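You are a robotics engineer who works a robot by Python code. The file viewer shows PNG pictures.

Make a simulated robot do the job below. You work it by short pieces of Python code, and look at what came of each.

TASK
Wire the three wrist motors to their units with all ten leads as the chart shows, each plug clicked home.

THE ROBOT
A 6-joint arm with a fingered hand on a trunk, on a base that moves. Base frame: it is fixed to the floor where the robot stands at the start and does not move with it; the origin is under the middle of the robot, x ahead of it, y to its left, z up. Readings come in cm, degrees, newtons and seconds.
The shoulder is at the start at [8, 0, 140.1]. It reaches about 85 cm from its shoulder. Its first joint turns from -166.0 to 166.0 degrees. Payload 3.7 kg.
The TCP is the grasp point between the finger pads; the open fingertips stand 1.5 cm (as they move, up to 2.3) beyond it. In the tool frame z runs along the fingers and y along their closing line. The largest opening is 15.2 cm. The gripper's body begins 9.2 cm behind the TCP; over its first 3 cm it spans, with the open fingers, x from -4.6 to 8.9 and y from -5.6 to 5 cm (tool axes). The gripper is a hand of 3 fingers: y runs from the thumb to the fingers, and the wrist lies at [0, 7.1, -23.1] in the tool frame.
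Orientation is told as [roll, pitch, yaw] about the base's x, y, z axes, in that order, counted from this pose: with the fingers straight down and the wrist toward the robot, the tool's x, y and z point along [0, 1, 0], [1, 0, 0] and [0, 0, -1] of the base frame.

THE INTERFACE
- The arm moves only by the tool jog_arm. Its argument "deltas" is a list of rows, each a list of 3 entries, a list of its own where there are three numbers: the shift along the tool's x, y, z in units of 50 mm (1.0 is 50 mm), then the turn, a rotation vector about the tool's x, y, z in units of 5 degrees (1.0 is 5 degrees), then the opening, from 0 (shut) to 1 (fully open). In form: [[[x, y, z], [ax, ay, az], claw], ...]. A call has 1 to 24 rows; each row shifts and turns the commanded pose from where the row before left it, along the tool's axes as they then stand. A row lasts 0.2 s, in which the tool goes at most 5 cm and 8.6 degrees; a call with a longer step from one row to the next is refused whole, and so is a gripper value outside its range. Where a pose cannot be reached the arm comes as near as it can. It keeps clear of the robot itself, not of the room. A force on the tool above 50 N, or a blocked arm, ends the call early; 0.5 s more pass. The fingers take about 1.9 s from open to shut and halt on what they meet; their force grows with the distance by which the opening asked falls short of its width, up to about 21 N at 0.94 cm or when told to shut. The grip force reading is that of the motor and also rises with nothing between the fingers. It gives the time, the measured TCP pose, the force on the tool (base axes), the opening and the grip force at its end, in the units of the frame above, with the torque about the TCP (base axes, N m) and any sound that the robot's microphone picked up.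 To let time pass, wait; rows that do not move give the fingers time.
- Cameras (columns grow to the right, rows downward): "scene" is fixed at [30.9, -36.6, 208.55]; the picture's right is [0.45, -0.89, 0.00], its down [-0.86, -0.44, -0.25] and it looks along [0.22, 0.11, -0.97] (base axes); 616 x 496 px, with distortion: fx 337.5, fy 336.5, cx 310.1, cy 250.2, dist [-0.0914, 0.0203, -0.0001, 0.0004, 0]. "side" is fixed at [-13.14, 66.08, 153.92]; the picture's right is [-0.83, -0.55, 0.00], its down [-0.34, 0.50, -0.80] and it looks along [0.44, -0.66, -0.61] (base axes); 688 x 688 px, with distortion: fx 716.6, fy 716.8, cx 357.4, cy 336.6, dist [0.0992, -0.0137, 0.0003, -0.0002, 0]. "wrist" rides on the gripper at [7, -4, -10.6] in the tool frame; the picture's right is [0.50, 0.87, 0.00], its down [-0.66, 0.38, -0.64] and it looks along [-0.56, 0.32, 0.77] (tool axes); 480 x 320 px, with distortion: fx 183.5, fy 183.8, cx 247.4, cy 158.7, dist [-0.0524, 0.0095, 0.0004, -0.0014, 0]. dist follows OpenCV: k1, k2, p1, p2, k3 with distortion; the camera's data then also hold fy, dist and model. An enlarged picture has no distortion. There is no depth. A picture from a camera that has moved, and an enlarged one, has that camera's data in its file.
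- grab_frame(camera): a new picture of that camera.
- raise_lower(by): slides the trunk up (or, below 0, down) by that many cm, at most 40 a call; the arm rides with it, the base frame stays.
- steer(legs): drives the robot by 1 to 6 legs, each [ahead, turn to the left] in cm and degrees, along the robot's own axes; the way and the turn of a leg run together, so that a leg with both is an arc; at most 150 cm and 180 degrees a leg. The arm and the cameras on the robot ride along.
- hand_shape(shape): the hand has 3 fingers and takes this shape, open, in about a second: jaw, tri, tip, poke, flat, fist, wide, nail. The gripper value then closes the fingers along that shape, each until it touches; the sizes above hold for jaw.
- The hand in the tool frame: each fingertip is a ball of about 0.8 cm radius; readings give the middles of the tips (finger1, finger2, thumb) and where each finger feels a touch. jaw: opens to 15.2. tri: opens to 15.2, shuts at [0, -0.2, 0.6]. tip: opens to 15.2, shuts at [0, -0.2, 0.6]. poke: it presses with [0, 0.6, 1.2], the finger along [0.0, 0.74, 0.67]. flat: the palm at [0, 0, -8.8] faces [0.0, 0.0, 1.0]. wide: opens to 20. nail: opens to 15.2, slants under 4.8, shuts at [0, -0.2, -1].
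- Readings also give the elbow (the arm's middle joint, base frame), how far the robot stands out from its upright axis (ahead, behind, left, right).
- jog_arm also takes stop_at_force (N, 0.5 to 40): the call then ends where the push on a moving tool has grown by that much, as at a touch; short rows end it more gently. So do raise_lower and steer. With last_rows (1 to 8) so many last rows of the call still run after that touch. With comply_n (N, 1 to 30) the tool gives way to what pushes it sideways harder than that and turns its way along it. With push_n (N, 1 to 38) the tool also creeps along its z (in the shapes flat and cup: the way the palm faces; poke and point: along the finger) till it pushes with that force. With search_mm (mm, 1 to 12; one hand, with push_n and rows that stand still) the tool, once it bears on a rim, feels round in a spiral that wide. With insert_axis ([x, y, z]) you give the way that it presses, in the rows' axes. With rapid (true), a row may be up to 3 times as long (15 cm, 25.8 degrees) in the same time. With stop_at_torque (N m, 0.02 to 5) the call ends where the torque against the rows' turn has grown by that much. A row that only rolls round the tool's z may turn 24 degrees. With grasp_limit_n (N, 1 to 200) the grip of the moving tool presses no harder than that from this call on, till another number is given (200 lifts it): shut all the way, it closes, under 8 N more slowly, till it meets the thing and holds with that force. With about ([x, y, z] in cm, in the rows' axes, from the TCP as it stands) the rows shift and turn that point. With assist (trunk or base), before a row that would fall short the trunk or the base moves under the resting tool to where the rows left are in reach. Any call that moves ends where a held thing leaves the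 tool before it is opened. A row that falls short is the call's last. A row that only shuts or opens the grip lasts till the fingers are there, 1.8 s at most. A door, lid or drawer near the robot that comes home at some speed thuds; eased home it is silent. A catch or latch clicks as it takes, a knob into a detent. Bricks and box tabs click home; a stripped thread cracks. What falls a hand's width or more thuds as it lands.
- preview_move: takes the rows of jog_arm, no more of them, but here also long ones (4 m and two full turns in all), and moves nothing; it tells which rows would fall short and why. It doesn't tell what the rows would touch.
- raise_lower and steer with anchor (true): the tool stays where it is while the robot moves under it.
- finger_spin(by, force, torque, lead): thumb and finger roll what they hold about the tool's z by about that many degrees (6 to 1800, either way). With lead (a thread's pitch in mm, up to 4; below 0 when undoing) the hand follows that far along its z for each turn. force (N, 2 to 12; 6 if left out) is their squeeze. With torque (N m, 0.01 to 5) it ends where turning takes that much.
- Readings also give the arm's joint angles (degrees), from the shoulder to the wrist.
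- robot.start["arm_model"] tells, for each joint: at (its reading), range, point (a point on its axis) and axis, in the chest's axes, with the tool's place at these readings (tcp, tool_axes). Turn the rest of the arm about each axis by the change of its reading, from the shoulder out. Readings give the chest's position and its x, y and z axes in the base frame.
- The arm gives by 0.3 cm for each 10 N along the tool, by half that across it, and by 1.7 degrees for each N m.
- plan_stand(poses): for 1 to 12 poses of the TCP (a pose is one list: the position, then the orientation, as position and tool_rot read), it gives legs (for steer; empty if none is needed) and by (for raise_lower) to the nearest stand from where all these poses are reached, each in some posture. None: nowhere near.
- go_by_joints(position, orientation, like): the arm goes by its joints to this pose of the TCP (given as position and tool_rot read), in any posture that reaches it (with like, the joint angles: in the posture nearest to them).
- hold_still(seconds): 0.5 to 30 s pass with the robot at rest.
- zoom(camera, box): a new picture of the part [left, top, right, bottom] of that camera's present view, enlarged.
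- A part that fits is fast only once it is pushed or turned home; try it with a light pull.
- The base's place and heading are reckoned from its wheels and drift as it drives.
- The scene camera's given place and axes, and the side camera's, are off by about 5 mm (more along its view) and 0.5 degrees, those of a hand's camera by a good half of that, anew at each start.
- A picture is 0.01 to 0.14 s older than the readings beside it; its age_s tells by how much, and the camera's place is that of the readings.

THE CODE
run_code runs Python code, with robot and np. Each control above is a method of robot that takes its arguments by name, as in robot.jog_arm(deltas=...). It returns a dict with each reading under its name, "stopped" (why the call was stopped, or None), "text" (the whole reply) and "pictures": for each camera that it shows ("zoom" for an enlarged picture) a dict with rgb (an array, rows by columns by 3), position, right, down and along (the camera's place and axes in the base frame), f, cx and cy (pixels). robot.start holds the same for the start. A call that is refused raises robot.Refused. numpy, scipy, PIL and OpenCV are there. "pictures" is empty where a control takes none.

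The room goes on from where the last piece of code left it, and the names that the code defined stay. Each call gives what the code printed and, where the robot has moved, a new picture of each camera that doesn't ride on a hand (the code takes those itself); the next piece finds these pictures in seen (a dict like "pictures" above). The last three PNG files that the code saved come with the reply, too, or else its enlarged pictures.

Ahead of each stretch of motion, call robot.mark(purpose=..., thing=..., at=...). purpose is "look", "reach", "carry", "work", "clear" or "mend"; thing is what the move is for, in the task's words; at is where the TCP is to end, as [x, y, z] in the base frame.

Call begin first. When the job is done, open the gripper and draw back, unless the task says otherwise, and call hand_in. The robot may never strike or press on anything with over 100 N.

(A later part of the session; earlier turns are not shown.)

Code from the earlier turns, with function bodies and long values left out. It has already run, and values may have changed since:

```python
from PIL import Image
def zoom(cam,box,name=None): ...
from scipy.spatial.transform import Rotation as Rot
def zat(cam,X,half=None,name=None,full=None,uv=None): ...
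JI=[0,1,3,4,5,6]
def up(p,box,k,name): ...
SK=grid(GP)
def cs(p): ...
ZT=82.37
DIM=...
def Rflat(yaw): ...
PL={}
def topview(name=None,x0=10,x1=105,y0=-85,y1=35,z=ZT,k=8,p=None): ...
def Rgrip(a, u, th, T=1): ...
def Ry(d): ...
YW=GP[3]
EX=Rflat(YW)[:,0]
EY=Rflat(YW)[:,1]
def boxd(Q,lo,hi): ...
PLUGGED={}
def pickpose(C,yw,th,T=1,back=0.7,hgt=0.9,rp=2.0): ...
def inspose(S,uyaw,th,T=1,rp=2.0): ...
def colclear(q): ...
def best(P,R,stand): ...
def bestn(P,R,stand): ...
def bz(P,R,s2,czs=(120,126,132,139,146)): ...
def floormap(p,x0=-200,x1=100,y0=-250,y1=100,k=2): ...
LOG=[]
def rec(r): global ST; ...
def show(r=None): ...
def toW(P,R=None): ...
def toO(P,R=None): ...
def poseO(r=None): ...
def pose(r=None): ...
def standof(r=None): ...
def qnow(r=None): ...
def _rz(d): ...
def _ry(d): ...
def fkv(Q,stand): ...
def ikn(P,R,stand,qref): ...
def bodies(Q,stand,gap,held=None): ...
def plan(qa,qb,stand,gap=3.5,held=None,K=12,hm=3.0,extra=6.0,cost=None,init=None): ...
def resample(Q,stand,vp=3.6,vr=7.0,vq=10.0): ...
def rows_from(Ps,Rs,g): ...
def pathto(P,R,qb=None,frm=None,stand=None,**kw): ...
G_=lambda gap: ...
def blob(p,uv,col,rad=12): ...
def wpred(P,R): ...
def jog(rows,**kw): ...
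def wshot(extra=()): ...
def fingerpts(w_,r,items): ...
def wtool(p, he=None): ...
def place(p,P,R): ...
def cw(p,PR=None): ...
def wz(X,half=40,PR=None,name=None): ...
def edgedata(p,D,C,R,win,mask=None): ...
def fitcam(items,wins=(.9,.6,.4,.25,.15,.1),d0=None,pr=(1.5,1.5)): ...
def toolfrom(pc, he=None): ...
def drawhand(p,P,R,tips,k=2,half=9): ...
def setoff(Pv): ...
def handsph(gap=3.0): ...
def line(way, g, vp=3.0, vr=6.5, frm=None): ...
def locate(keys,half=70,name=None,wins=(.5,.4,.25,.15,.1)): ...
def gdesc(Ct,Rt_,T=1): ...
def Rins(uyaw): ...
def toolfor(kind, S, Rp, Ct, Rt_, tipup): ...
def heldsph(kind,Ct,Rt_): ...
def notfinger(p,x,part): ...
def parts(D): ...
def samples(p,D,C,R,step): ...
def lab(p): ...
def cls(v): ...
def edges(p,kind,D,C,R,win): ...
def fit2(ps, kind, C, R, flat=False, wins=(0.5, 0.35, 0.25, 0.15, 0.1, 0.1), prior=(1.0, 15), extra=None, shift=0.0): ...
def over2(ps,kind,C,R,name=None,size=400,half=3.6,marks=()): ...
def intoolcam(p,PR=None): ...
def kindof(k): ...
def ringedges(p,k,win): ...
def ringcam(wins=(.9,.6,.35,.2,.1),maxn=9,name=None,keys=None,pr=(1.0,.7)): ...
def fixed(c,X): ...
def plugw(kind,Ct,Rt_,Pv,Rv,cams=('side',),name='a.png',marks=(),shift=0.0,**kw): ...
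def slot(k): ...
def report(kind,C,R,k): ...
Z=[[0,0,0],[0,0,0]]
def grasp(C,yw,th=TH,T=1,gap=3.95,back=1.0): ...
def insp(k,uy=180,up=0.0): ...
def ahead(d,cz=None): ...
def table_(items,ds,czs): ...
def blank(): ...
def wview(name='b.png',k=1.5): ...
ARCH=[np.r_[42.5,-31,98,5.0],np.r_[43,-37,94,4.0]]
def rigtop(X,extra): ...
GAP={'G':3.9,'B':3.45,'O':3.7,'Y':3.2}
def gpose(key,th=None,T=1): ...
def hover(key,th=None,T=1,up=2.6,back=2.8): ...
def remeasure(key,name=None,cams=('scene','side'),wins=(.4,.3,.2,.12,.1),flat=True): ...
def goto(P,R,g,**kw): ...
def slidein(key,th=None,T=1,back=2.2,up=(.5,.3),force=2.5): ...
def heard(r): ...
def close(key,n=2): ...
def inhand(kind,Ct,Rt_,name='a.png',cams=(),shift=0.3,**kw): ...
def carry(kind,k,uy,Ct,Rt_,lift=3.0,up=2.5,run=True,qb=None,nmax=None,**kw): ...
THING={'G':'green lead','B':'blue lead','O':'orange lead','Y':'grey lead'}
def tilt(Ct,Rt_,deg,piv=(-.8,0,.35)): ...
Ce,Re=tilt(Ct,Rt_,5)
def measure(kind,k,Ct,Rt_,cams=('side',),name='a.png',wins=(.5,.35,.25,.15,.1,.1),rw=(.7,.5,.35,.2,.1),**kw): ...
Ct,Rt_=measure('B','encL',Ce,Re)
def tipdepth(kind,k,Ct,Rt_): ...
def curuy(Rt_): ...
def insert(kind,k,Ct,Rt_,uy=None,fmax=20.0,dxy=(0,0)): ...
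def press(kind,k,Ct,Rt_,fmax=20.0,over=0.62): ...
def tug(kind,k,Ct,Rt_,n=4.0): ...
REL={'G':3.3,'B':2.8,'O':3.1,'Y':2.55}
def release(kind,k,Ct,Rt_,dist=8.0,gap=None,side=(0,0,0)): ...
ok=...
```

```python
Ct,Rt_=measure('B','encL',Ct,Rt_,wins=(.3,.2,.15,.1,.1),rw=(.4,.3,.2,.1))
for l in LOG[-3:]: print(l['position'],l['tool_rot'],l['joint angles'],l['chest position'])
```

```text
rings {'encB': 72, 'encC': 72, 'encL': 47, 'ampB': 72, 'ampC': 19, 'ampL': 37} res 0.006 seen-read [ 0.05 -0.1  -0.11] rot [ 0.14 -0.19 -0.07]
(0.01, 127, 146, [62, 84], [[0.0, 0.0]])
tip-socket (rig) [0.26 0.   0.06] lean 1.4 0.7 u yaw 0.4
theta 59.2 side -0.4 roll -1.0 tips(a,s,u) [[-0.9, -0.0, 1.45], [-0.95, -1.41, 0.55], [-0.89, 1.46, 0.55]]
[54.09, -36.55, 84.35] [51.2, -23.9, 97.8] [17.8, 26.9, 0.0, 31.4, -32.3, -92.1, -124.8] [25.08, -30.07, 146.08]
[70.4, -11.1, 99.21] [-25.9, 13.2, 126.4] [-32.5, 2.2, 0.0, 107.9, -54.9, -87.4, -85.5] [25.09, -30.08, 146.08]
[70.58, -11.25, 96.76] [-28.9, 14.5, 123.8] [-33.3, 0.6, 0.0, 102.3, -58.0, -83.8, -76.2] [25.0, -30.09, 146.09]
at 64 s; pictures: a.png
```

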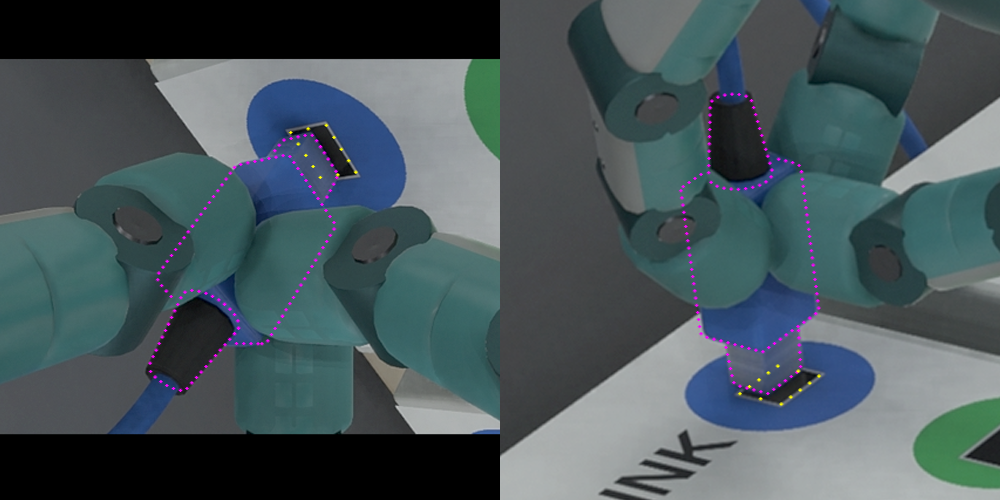

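```python
def align(kind,k,Ct,Rt_,uy=None,h=0.4,**kw):
    uy=curuy(Rt_) if uy is None else uy
    robot.mark(purpose='work',thing=THING[kind],at=toO(toolfor(kind,SK[k],Rins(YW+uy),Ct,Rt_,-DIM[kind]['Lt'])[0]).tolist())
    e=tipdepth(kind,k,Ct,Rt_); way=[toolfor(kind,SK[k],Rins(YW+uy),Ct,Rt_,hh) for hh in ([h+.6,h] if e[2]>h+1.2 else [h])]
    r=jog(line(way,0.0,vp=[.7,.3][-len(way):],vr=3))
    return measure(kind,k,Ct,Rt_,wins=(.3,.2,.15,.1,.1),rw=(.4,.3,.2,.1),**kw)
def insert(kind,k,Ct,Rt_,fmax=20.0):
    # shift only: the plug is already upright
    e=tipdepth(kind,k,Ct,Rt_); P_,R_=pose(); dxy=-(EX*e[0]+EY*e[1])*(np.hypot(e[0],e[1])>.03)
    r=jog(line([(P_+dxy-[0,0,max(0,e[2]-.22)],R_),(P_+dxy-[0,0,e[2]+.6],R_)],0.0,vp=[.2,.16]),stop_at_force=4.5)
    e=tipdepth(kind,k,Ct,Rt_); print('entered',e,'F',r['force'],heard(r))
    if e[2]>-0.2: print('ON THE RIM?'); return False
    return press(kind,k,Ct,Rt_,fmax)
Ct,Rt_=align('B','encL',Ct,Rt_,uy=180,h=.25)
e=tipdepth('B','encL',Ct,Rt_)
if np.hypot(*e[:2])<.15:
    ok=insert('B','encL',Ct,Rt_)
    if ok:
        ok=tug('B','encL',Ct,Rt_)
        if ok: release('B','encL',Ct,Rt_,gap=GAP['B'])
h2=zat('side',SK['encL']+[0,0,4],half=70,name='c.png')
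```

```text
rings {'encB': 72, 'encC': 72, 'encL': 48, 'ampB': 72, 'ampC': 17, 'ampL': 39} res 0.007 seen-read [0.08 0.09 0.17] rot [ 0.07 -0.22 -0.1 ]
(0.011, 125, 148, [62, 86], [[0.0, 0.0]])
tip-socket (rig) [-0.14 -0.04  0.15] lean -0.7 -0.6 u yaw -0.7
theta 58.9 side -0.6 roll -0.8 tips(a,s,u) [[-0.92, 0.0, 1.45], [-0.98, -1.41, 0.56], [-0.91, 1.46, 0.55]]
STOPPED: stopped in row 6: the force on the tool changed by as much as was asked; the commanded pose now lies on the row's line, as far along as the tool got
entered [ 0.19 -0.02 -0.28] F [-0.4, 0.0, 0.1] []
pressed [ 0.07 -0.05 -1.06] F [-3.9, -0.7, 10.5] ['heard: snap']
tug F [-1.97, 0.09, -2.21] tip [ 0.1   0.02 -0.93] []
t 72.9 P [67.44, -11.48, 104.2] rot [-20.3, 11.4, 125.0] F [0.7, 0.3, -0.1] M [0.0, -0.02, 0.01] gap 3.41 0.0 stop None
[]
at 73 s; pictures: scene, side, a.png, c.png
```

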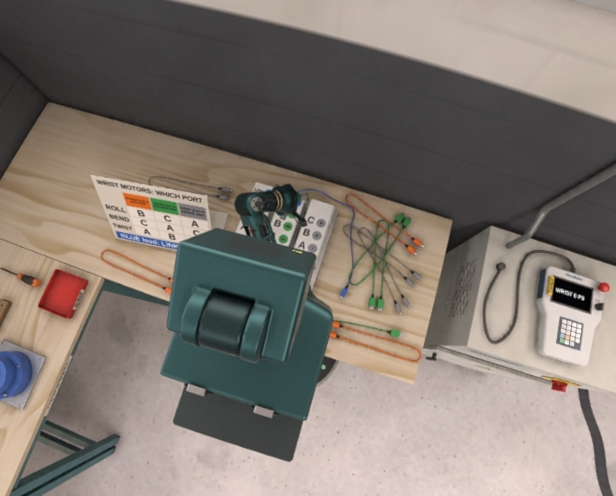

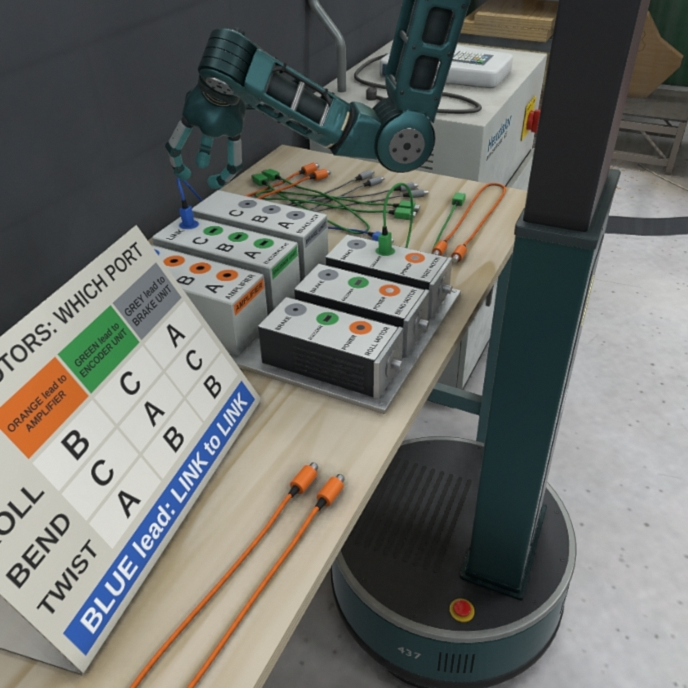

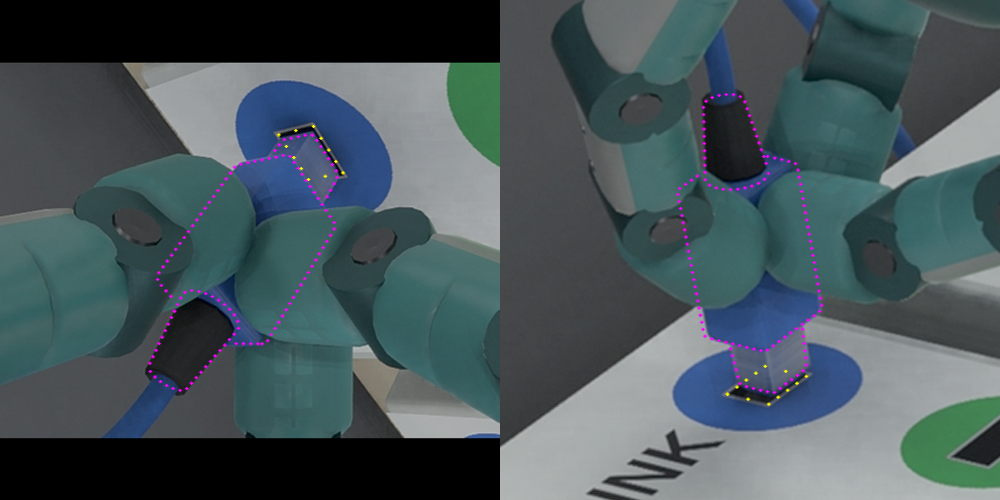

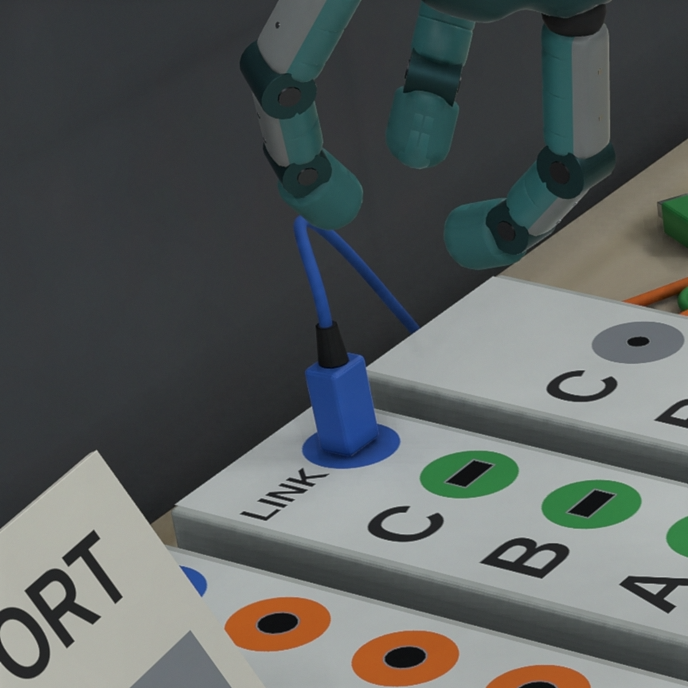

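```python
def pile(name='a.png',box=(310,180,450,370),x0=30,x1=98,y0=-80,y1=-22,k=12):
    p=cs(zoom('scene',[box[0]-45,box[1],box[2]+50,box[3]])); return topview(name,x0=x0,x1=x1,y0=y0,y1=y1,k=k,p=p,z=ZT+.8)
pile(); remeasure('Bb','b.png',cams=('scene',),wins=(1.0,.7,.4,.3,.2,.1))
```

```text
Bb moved [-0.01 -1.02  0.  ] yaw 160.9 -> 179.0 (0.015, 145, 160, [160], [])
at 73 s; pictures: a.png, b.png
```

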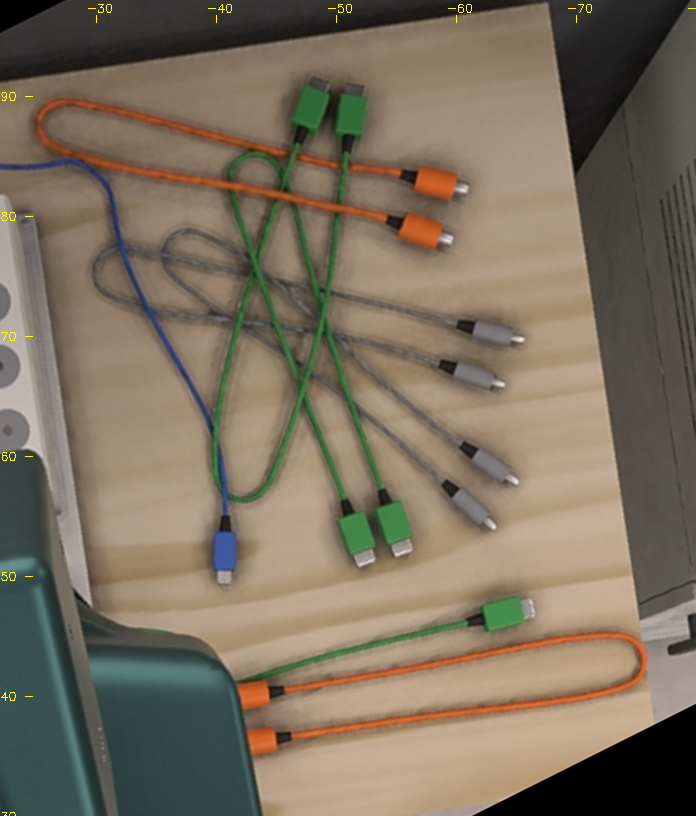

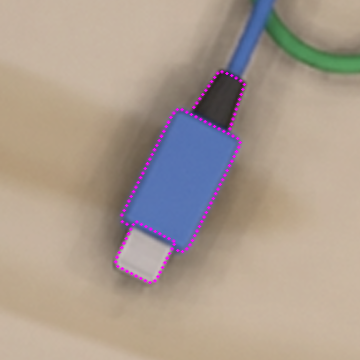

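```python
ARCH+=[np.r_[75,-16,99,3.5],np.r_[78,-23,95,3.0]]
def approach(key,th=None,T=1,name='a.png',up=2.6,back=2.8,**kw):
    kind=PL[key][0]; robot.mark(purpose='reach',thing=THING[kind],at=toO(gpose(key,th,T)[0]).tolist())
    Ph,Rh=hover(key,th,T,up,back); kw.setdefault('extra',3)
    goto(Ph,Rh,G_(GAP[kind]),gap=GAP[kind],**kw); remeasure(key,name,cams=('wrist',),wins=(.6,.4,.3,.2,.12,.1))
def close(key,n=5):
    kind,C,yw=PL[key]; P_,R_=pose(); r=jog([Z+[0.0]]*(1+n)); print('gap',r['finger_gap'],r['finger_force'],'F',r.get('mean force'),r.get('touch'),r['fingertips'])
    return R_.T@(C-P_),R_.T@Rflat(yw)
def pick(key,th=None,T=1,name='b.png',**kw):
    kind=PL[key][0]; e=slidein(key,th,T,**kw)
    C0=PL[key][1].copy(); remeasure(key,None,cams=('wrist',),wins=(.6,.4,.25,.15,.1))
    e=Rflat(PL[key][2]).T@(pose()[0]-gpose(key,th,T)[0]); print('rel',e)
    if abs(e[0])>.45 or abs(e[1])>.45 or e[2]>.35: print('CHECK'); wview(name); return None,None
    Ct,Rt_=close(key); return inhand(kind,Ct+[0,0,-.1],Rt_,name=name,wins=(.4,.3,.2,.15,.1))
approach('Bb'); Ct,Rt_=pick('Bb')
```

```text
rows 14 len 39 arm clr 9.1 hand clr 2.6 margin 8.0 zmax 105 q [ -35.    6.    0.  118.  -56. -103.  -98.] [  21.   22.    0.   48.  -38.  -95. -140.]
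t 76.2 P [54.69, -41.25, 87.16] rot [51.0, -24.2, 107.3] F [0.6, -0.7, 0.1] M [0.03, 0.02, -0.03] gap 3.41 0.0 stop None
off [ 0.03 -0.02 -0.  ] dq 0.3
Bb moved [ 0.09 -0.08  0.  ] yaw 179.0 -> 179.0 (0.021, 103, 111, [111], [])
STOPPED: stopped in row 15: the force on the tool changed by as much as was asked; the commanded pose now lies on the row's line, as far along as the tool got
at [-0.1   0.05 -0.28] F [1.0, 0.2, 0.0]
Bb moved [ 0.16 -0.03  0.  ] yaw 179.0 -> 179.7 (0.024, 110, 148, [148], [])
rel [ 0.07  0.02 -0.28]
gap 1.63 19.1 F [0.08, -0.06, 0.43] [[-0.34, -0.2, 0.96], [-1.25, 0.4, 0.47], [-0.31, -1.18, 0.5]] [[0.04, -0.03, 0.1], [-1.5, 0.82, 0.56], [0.05, -1.54, 0.43]]
in hand [-0.82 -0.42  1.42] (0.014, 84, 95, [95], []) theta 56.2 side -3.1 roll 3.4 tips(a,s,u) [[-0.57, 0.21, 1.5], [-0.77, -1.35, 0.58], [-0.64, 1.48, 0.62]]
at 82 s; pictures: scene, side, a.png, b.png
```

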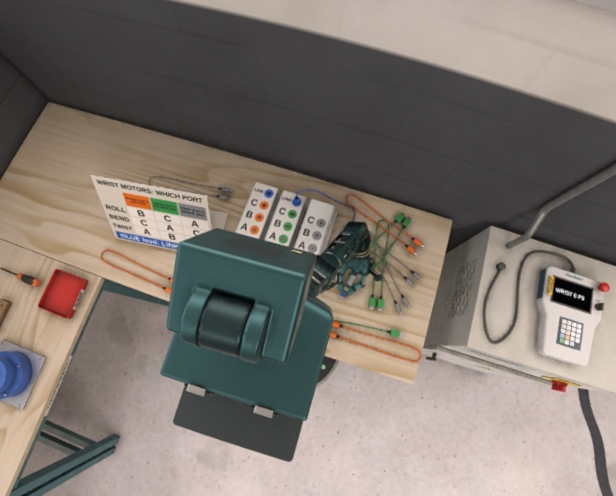

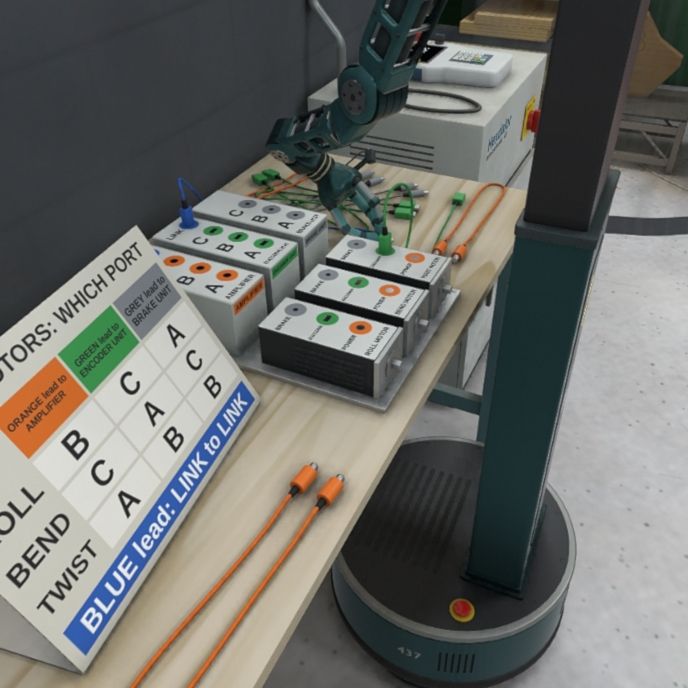

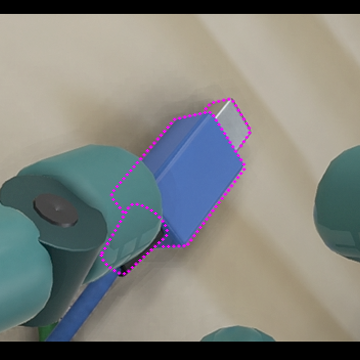

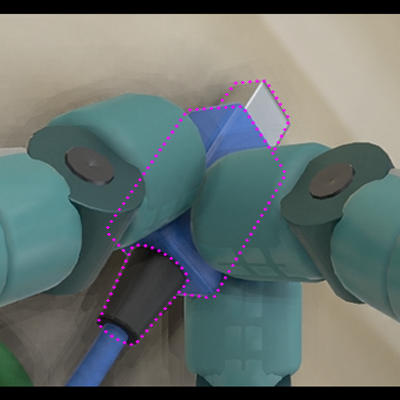

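```python
CTB,RTB=np.array([-0.84,-0.45,1.5]),Rgrip([1,0,0],[0,0,1],59).T
def via(X,wt=.5):
    X=np.array(X,float)
    def c(P,R):
        d=np.linalg.norm(P-X,axis=1); return np.array([wt*(-2*np.log(np.exp(-d/2).sum()+1e-30)+2)])
    return c
rows=carry('B','ampL',180,CTB,RTB,vp=3.0,cost=via([73,-22,105],1.0),up=2.2)
Ct,Rt_=measure('B','ampL',CTB,RTB,cams=('side','scene')); wview()
```

```text
rows 20 len 56 arm clr 7.2 hand clr 2.1 margin 7.8 zmax 105 q [  21.   16.    0.   58.  -39.  -98. -144.] [-47.  14.   0.  90. -61. -96. -72.]
t 87.3 P [68.64, -0.64, 98.61] rot [-27.5, 14.7, 124.5] F [1.2, -0.4, -0.5] M [-0.01, 0.0, 0.03] gap 1.53 15.2 stop None
[[-0.46, -0.17, 0.86], [-1.21, 0.39, 0.49], [-0.31, -1.24, 0.47]] [[-0.22, -0.1, 0.17], [-1.43, 0.79, 0.47], [-0.03, -1.7, 0.52]] []
rings {'ampB': 72, 'ampC': 72, 'ampL': 72} res 0.003 seen-read [-0.08 -0.04 -0.05] rot [-0.33 -0.45 -0.06]
(0.014, 146, 179, [94, 65, 20], [[0.0, 0.0], [0.0, 0.0]])
tip-socket (rig) [ 0.01 -0.2   2.26] lean 4.4 -0.1 u yaw -0.8
theta 63.1 side 0.1 roll 0.5 tips(a,s,u) [[-0.74, -0.03, 1.25], [-0.74, -1.41, 0.59], [-0.71, 1.45, 0.51]]
at 87 s; pictures: scene, side, a.png, b.png
```

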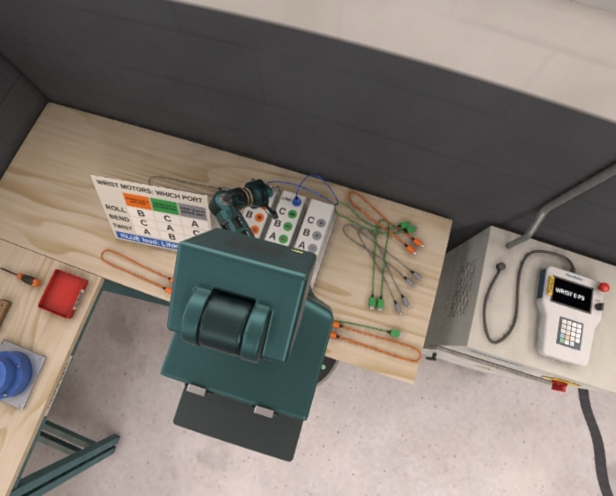

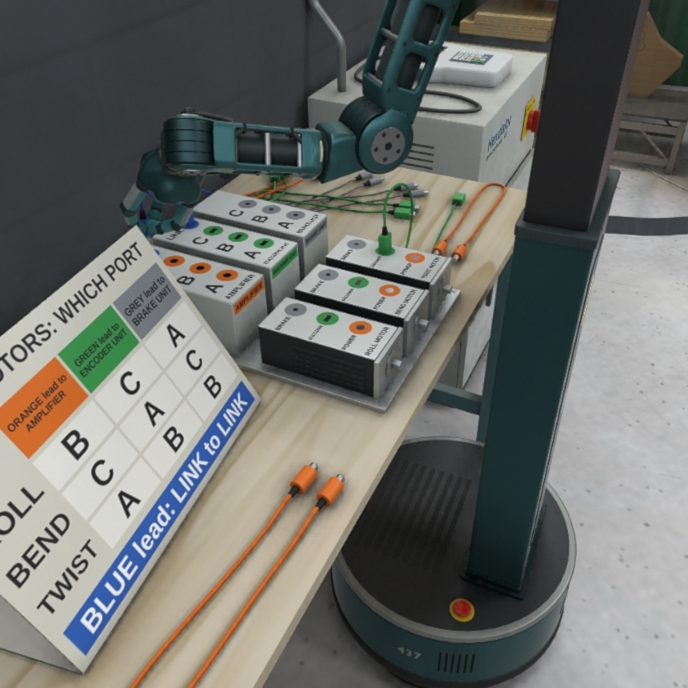

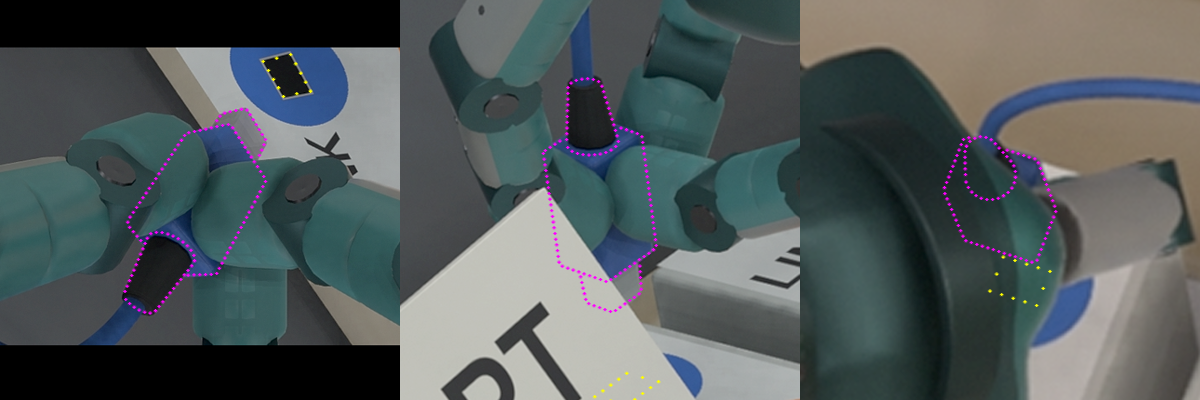

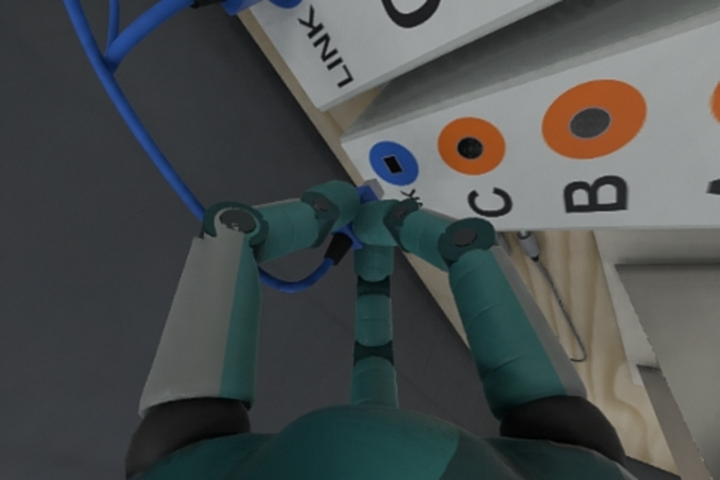

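```python
def seat(kind,k,Ct,Rt_,uy=None,cams=('side',),gap=None,tol=.13,dist=8.0,side=(0,0,0),rel=True):
    Ct,Rt_=align(kind,k,Ct,Rt_,uy=uy,h=.45,cams=cams)
    e=tipdepth(kind,k,Ct,Rt_)
    if np.hypot(*e[:2])>.3: print('large offset'); return False,Ct,Rt_
    ok=insert(kind,k,Ct,Rt_)
    if ok: ok=tug(kind,k,Ct,Rt_)
    if ok and rel: release(kind,k,Ct,Rt_,gap=gap,dist=dist,side=side)
    return ok,Ct,Rt_
ok,Ct,Rt_=seat('B','ampL',Ct,Rt_,uy=180,gap=GAP['G'])
pile('b.png',box=(280,165,450,340),y1=5,x0=42,k=10); wview('c.png')
```

```text
rings {'ampB': 72, 'ampC': 72, 'ampL': 55} res 0.004 seen-read [-0.15  0.   -0.03] rot [-0.24 -0.47 -0.18]
(0.019, 111, 129, [80, 49], [[0.0, 0.0]])
tip-socket (rig) [-0.06  0.01  0.68] lean -1.3 -1.2 u yaw -0.4
theta 61.8 side -1.0 roll 1.2 tips(a,s,u) [[-0.58, -0.06, 1.19], [-0.63, -1.45, 0.55], [-0.55, 1.4, 0.43]]
STOPPED: stopped in row 7: the force on the tool changed by as much as was asked; the commanded pose now lies on the row's line, as far along as the tool got
entered [-0.21  0.01  0.12] F [-0.8, -1.1, 0.9] []
ON THE RIM?
at 91 s; pictures: scene, side, a.png, b.png, c.png
```

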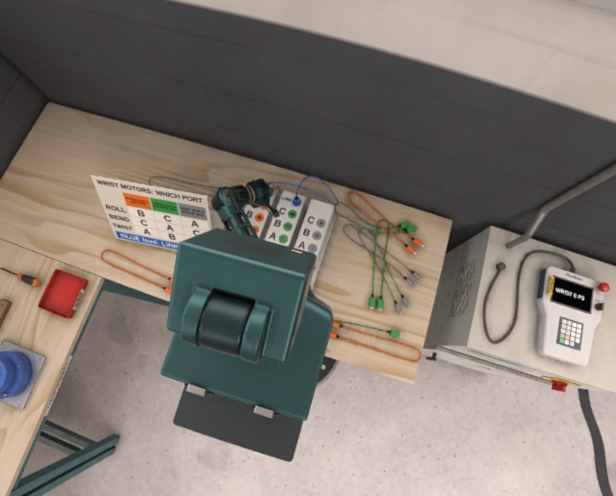

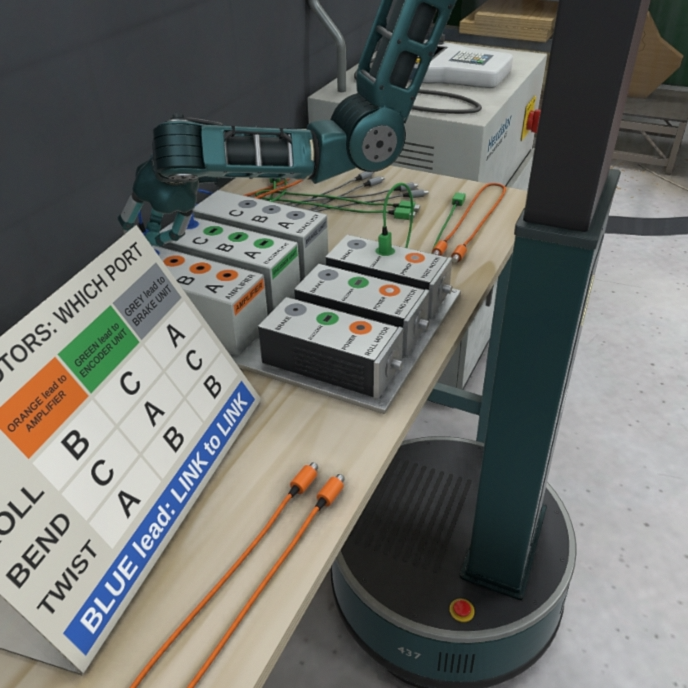

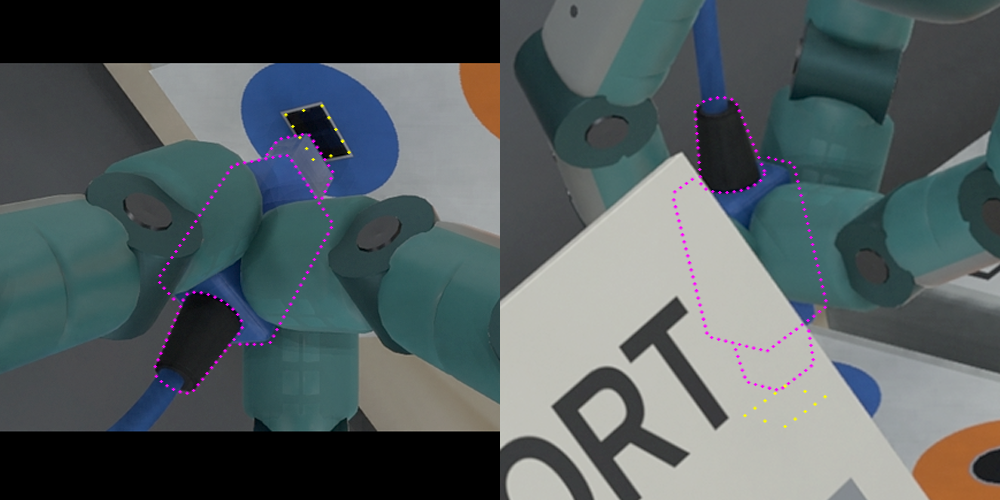

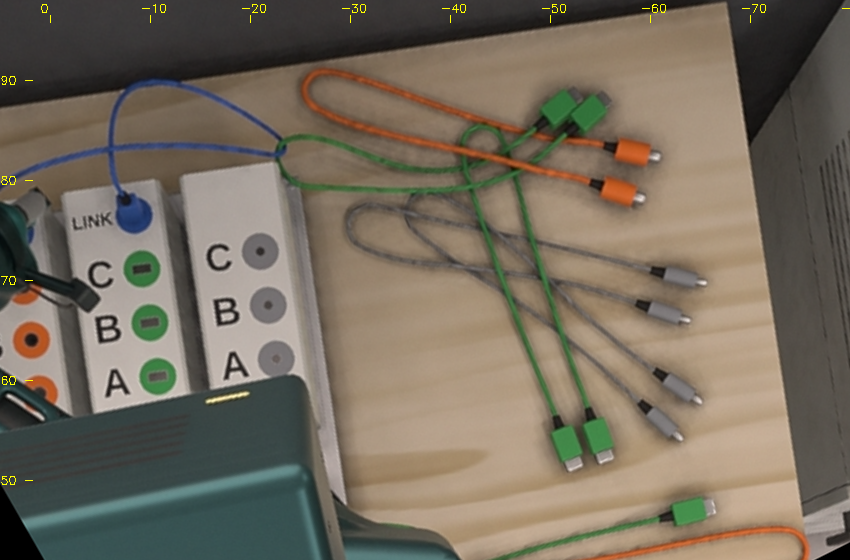

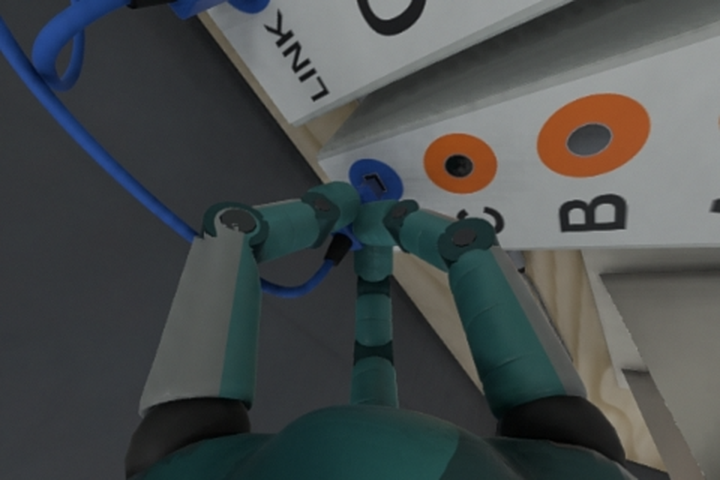

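```python
def onrim(kind,k,z=0.0):
    D=DIM[kind]; return lambda C,R:np.array([((C+R[:,0]*(D['L']/2+D['Lt']))[2]-SK[k][2]-z)/.01])
Ct2,Rt2=measure('B','ampL',Ct,Rt_,wins=(.3,.2,.15,.1,.1),rw=(.4,.3,.2,.1),extra=onrim('B','ampL'))
p=wz(SK['ampL']+[0,0,1],half=40); Image.fromarray((255*(p['rgb']/255.)**.6).astype(np.uint8)).resize((960,640),Image.LANCZOS).save('b.png')
```

```text
rings {'ampB': 72, 'ampC': 72, 'ampL': 46} res 0.004 seen-read [0.13 0.05 0.03] rot [-0.28 -0.51 -0.15]
(0.014, 79, 95, [62, 33], [[0.0, 0.0]])
tip-socket (rig) [0.23 0.12 0.  ] lean 2.0 -0.7 u yaw 0.3
theta 65.2 side -0.6 roll 0.5 tips(a,s,u) [[-0.81, -0.02, 1.3], [-0.8, -1.4, 0.64], [-0.72, 1.38, 0.68]]
at 91 s; pictures: a.png, b.png
```

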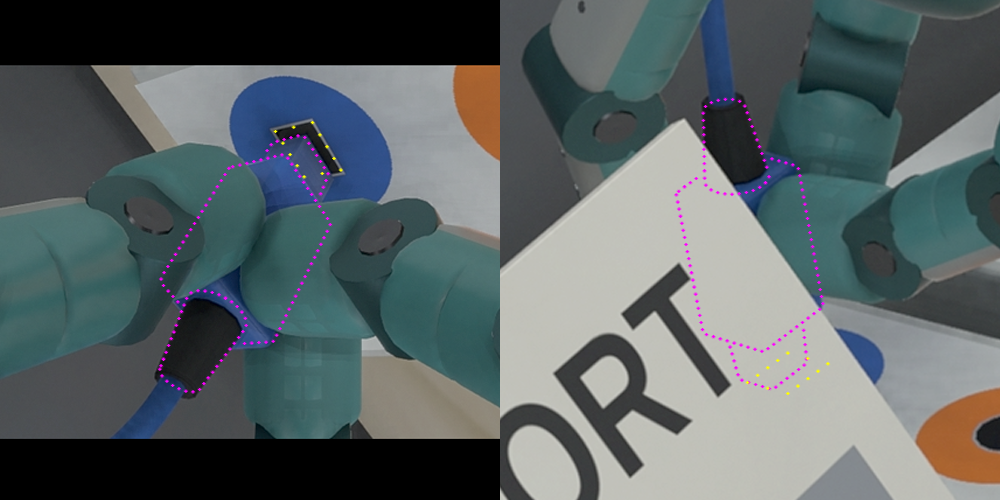

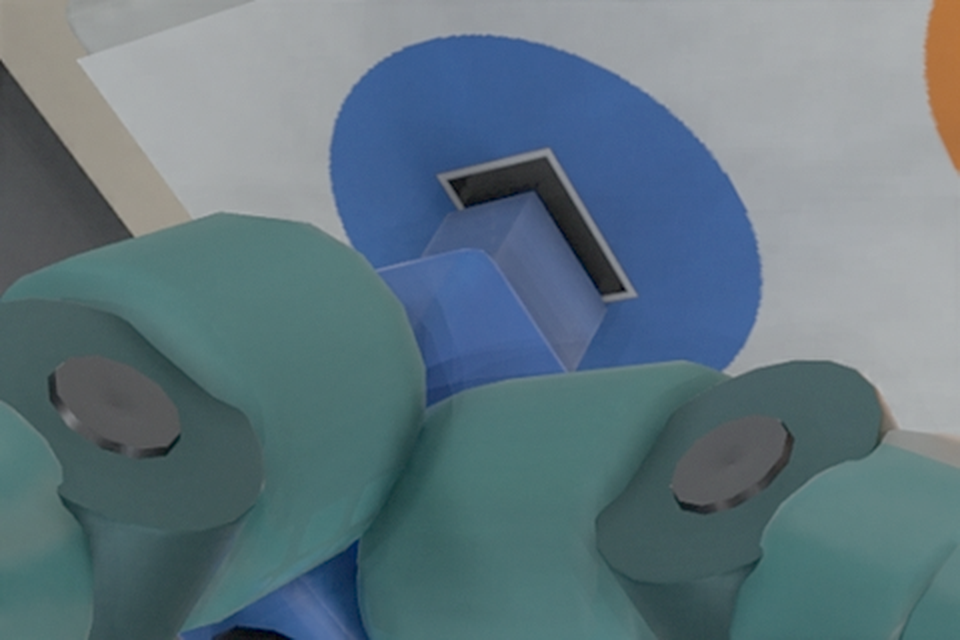

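```python
Ct,Rt_=Ct2,Rt2; print('f',np.array([-.5,.866,0])@Ct)
def nudge(kind,k,Ct,Rt_,fmax=20.0,lift=.1):
    e=tipdepth(kind,k,Ct,Rt_); P_,R_=pose(); dxy=-(EX*e[0]+EY*e[1])
    r=jog(line([(P_+dxy*.5+[0,0,lift],R_),(P_+dxy+[0,0,lift],R_),(P_+dxy-[0,0,e[2]+.6],R_)],0.0,vp=[.2,.2,.16]),stop_at_force=4.5)
    e=tipdepth(kind,k,Ct,Rt_); print('entered',e,'F',r['force'],heard(r))
    if e[2]>-0.2: print('ON THE RIM?'); return False
    return press(kind,k,Ct,Rt_,fmax)
ok=nudge('B','ampL',Ct,Rt_)
if ok: ok=tug('B','ampL',Ct,Rt_)
if ok: release('B','ampL',Ct,Rt_,gap=GAP['G'])
wview('c.png')
```

```text
f -0.02724533829196534
entered [ 0.02 -0.06 -0.34] F [-0.9, -0.3, 2.9] []
pressed [ 0.05 -0.03 -0.97] F [-3.2, -1.1, 14.4] ['heard: snap']
tug F [-1.8, -1.04, 0.42] tip [ 0.12 -0.06 -1.04] []
at 97 s; pictures: scene, side, c.png
```

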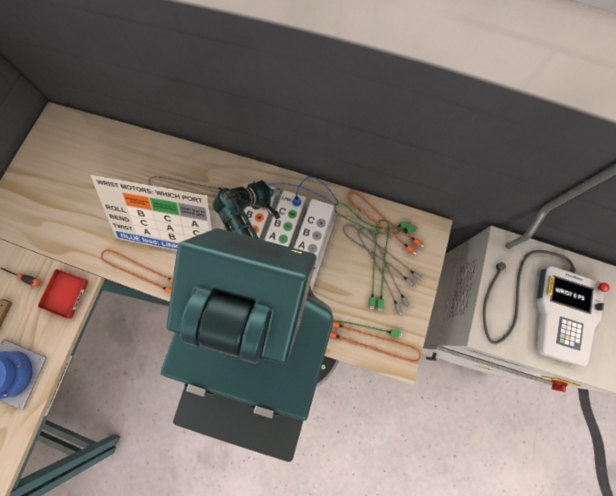

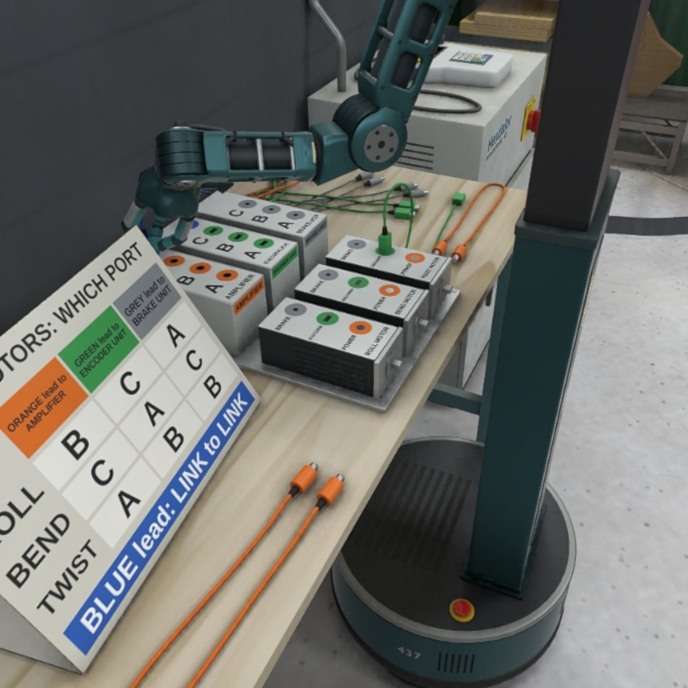

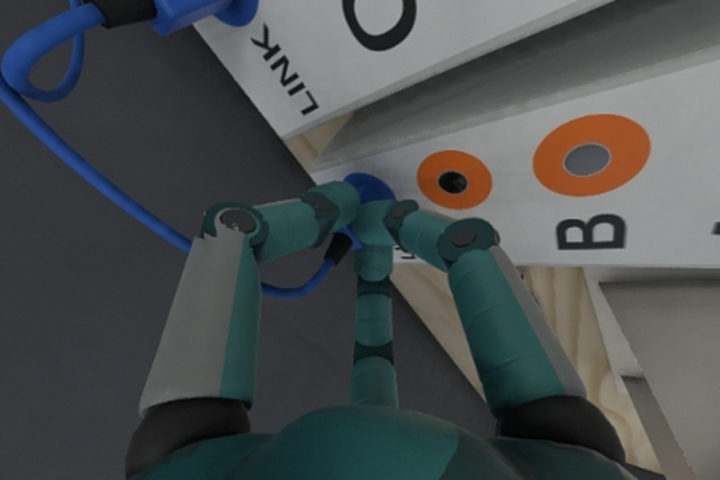

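```python
def tug(kind,k,Ct,Rt_,n=3.0):
    P_,R_=pose(); f=max(0,ST['force'][2]); d=f/16
    r=jog(line([(P_+[0,0,d],R_),(P_+[0,0,d+.42],R_)] if d>.1 else [(P_+[0,0,.35],R_)],0.0,vp=[.3,.15] if d>.1 else .15)+[Z+[0.0]]*2,stop_at_force=7.0)
    F=r.get('mean force',r['force']); e=tipdepth(kind,k,Ct,Rt_); print('tug F',F,'tip',e,heard(r)); return (F[2]<-1.5 or bool(r['stopped'])) and e[2]<-DIM[kind]['Lt']+.35
ok=tug('B','ampL',Ct,Rt_)
if ok: release('B','ampL',Ct,Rt_,gap=GAP['G'])
wview('c.png'); pile('b.png',box=(280,165,450,340),y1=5,x0=42,k=10)
```

```text
STOPPED: stopped in row 5: the force on the tool changed by as much as was asked; the commanded pose now lies on the row's line, as far along as the tool got
tug F [-0.18, 0.2, -6.73] tip [ 0.16 -0.01 -1.02] []
t 101.1 P [65.63, -1.11, 103.99] rot [-20.5, 11.1, 127.4] F [-0.5, 0.3, -0.3] M [0.03, -0.02, -0.02] gap 3.77 0.0 stop None
[]
at 101 s; pictures: scene, side, c.png, b.png
```

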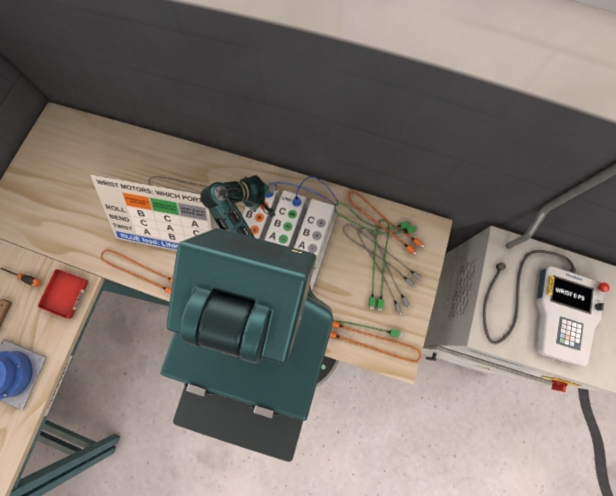

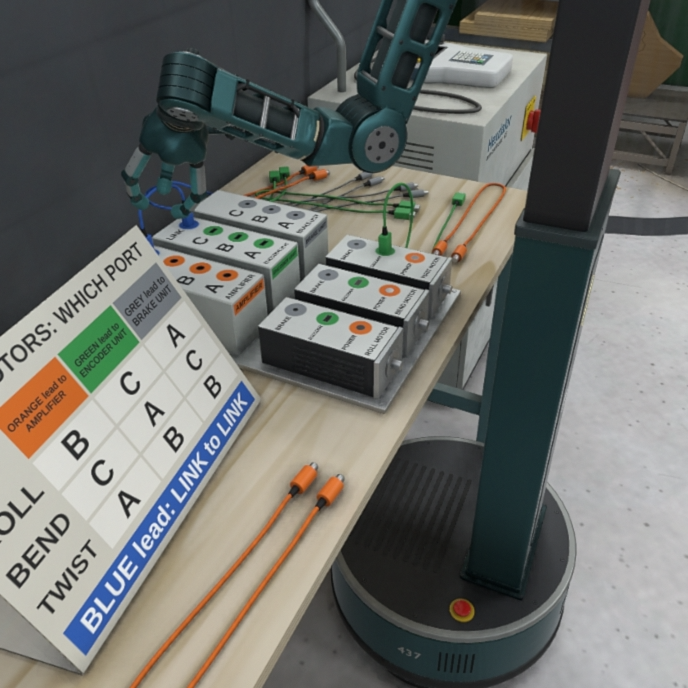

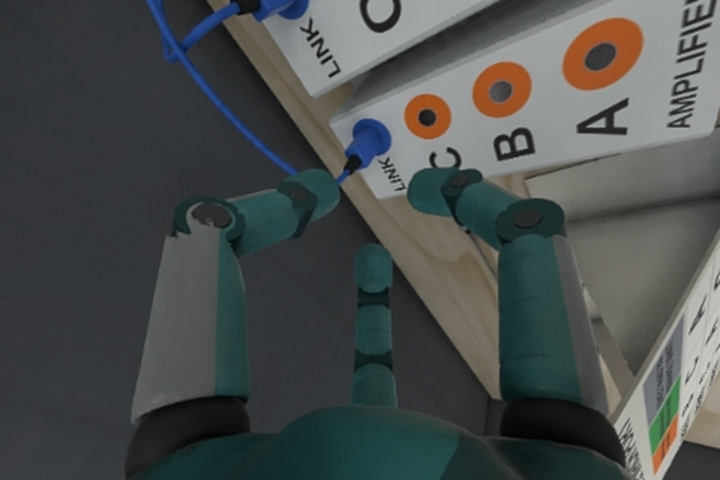

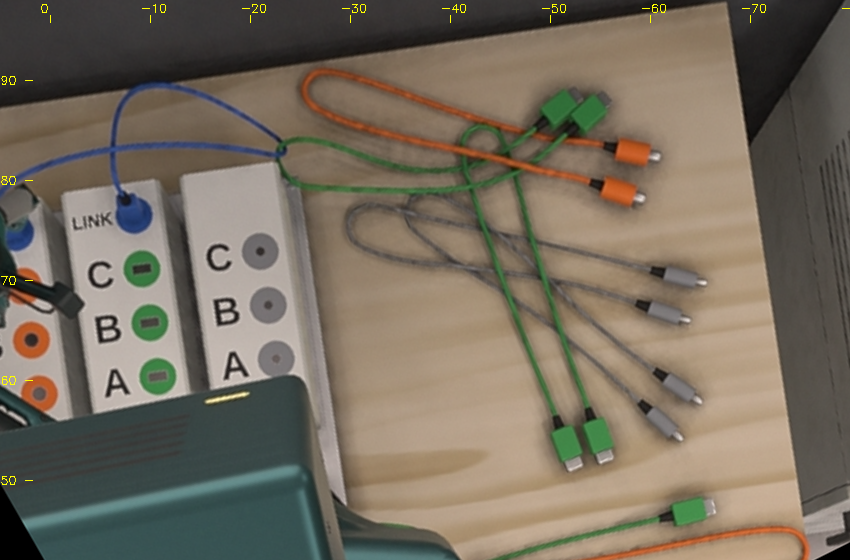

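```python
za=zat('scene',None,uv=(378,222)); up(za,(30,100,600,400),2,'a.png')
zc=zat('side',None,uv=(280,190)); up(zc,(0,150,688,480),1.7,'b.png')
```

```text
at 101 s; pictures: a.png, b.png
```

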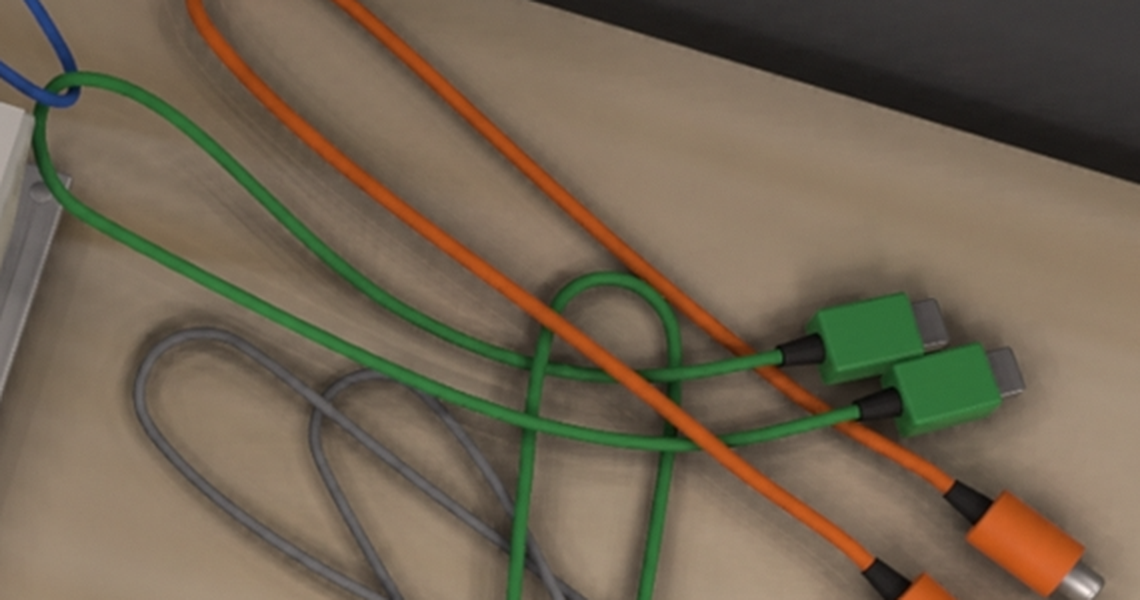

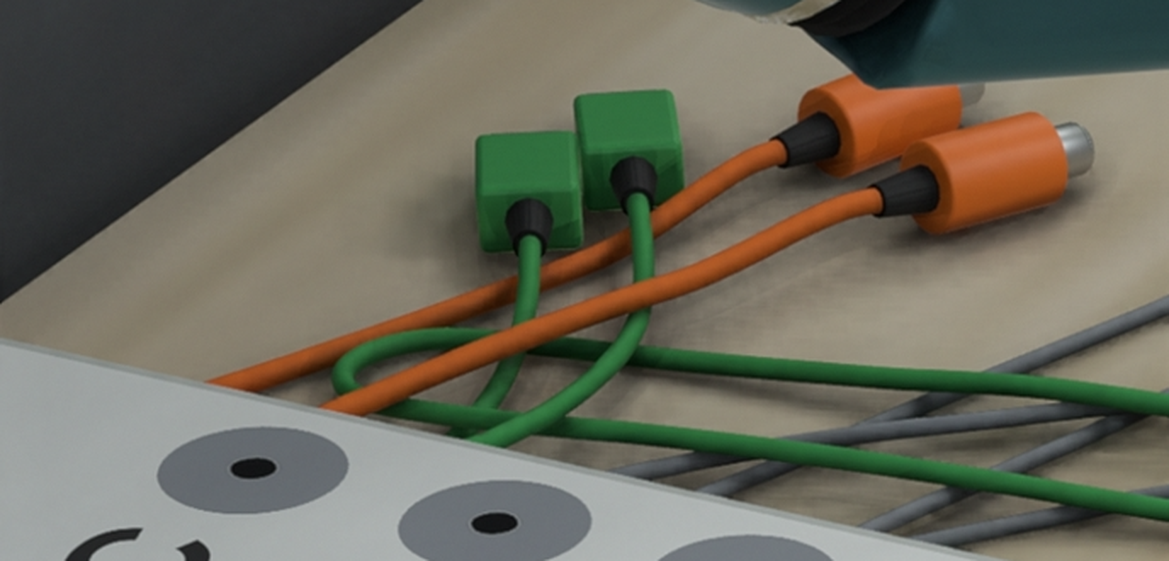

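```python
ARCH=[np.r_[42.5,-31,98,5.0],np.r_[43,-37,94,4.0],np.r_[77,-8,101,4],np.r_[78,-17,97,3.5]]
Pv,Rv,pc=ringcam(wins=(.5,.3,.2,.1)); setoff(Pv)
for k in ['G2a','G2b']: remeasure(k,None,cams=('scene',))
s=standof(); print(bestn(*gpose('G2a'),s),bestn(*hover('G2a',back=3.4),s))
for d in (-20,-25,-29.5):
    for cz in (140,146): print(d,cz,bestn(*insp('bend_enc'),ahead(d,cz)))
robot.mark(purpose='reach',thing='green lead',at=toO(gpose('G2a')[0]).tolist())
goto(*hover('G2a',back=3.2),G_(2.2),gap=3,extra=3); remeasure('G2a','a.png',cams=('wrist',),wins=(.6,.4,.3,.2,.12,.1)); wview()
```

```text
rings {'ampA': 72, 'ampB': 72, 'ampC': 72, 'ampL': 56} res 0.006 seen-read [-0.06  0.07  0.04] rot [-0.47 -0.39 -0.13]
G2a moved [-0.35 -0.04  0.  ] yaw -176.1 -> -158.9 (0.01, 172, 177, [177], [])
G2b moved [0.   0.01 0.  ] yaw -160.5 -> -160.5 (0.013, 177, 178, [178], [])
(np.float64(12.444987407210874), array([  29.58,   16.77,    0.  ,   50.03,  -48.09,  -72.93, -159.56])) (np.float64(11.086711125149122), array([  26.33,   19.8 ,    0.  ,   51.59,  -46.59,  -78.27, -160.91]))
-20 140 (np.float64(7.891560053165804), array([ -50.51,   -9.72,    0.  ,  123.97,  -59.85, -107.11,  -81.92]))
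-20 146 (np.float64(14.9528888089678), array([ -50.51,  -11.51,    0.  ,  112.3 ,  -57.06, -100.05,  -70.14]))
-25 140 (np.float64(14.354581292171247), array([ -42.12,   -3.91,    0.  ,  118.29,  -57.4 , -100.65,  -86.14]))
-25 146 (np.float64(21.63186806392487), array([-42.12,  -5.7 ,   0.  , 106.86, -56.03, -93.37, -75.01]))
-29.5 140 (np.float64(19.11437869782874), array([-36.33,   1.8 ,   0.  , 111.93, -55.38, -95.89, -88.55]))
-29.5 146 (np.float64(26.54528230680326), array([-36.33,   0.12,   0.  , 100.64, -54.98, -88.45, -77.9 ]))
rows 17 len 55 arm clr 11.1 hand clr 2.8 margin 7.1 zmax 104 q [ -48.   15.    0.  104.  -59. -108.  -89.] [  27.   19.    0.   52.  -47.  -78. -161.]
t 105.0 P [56.6, -50.92, 87.47] rot [51.4, -24.1, 129.3] F [-0.9, 0.1, 0.4] M [0.01, 0.01, -0.01] gap 2.17 0.1 stop None
off [ 0.12 -0.15  0.2 ] dq 0.9
G2a moved [0.   0.11 0.  ] yaw -158.9 -> -159.9 (0.01, 96, 99, [99], [])
at 105 s; pictures: scene, side, a.png, b.png
```

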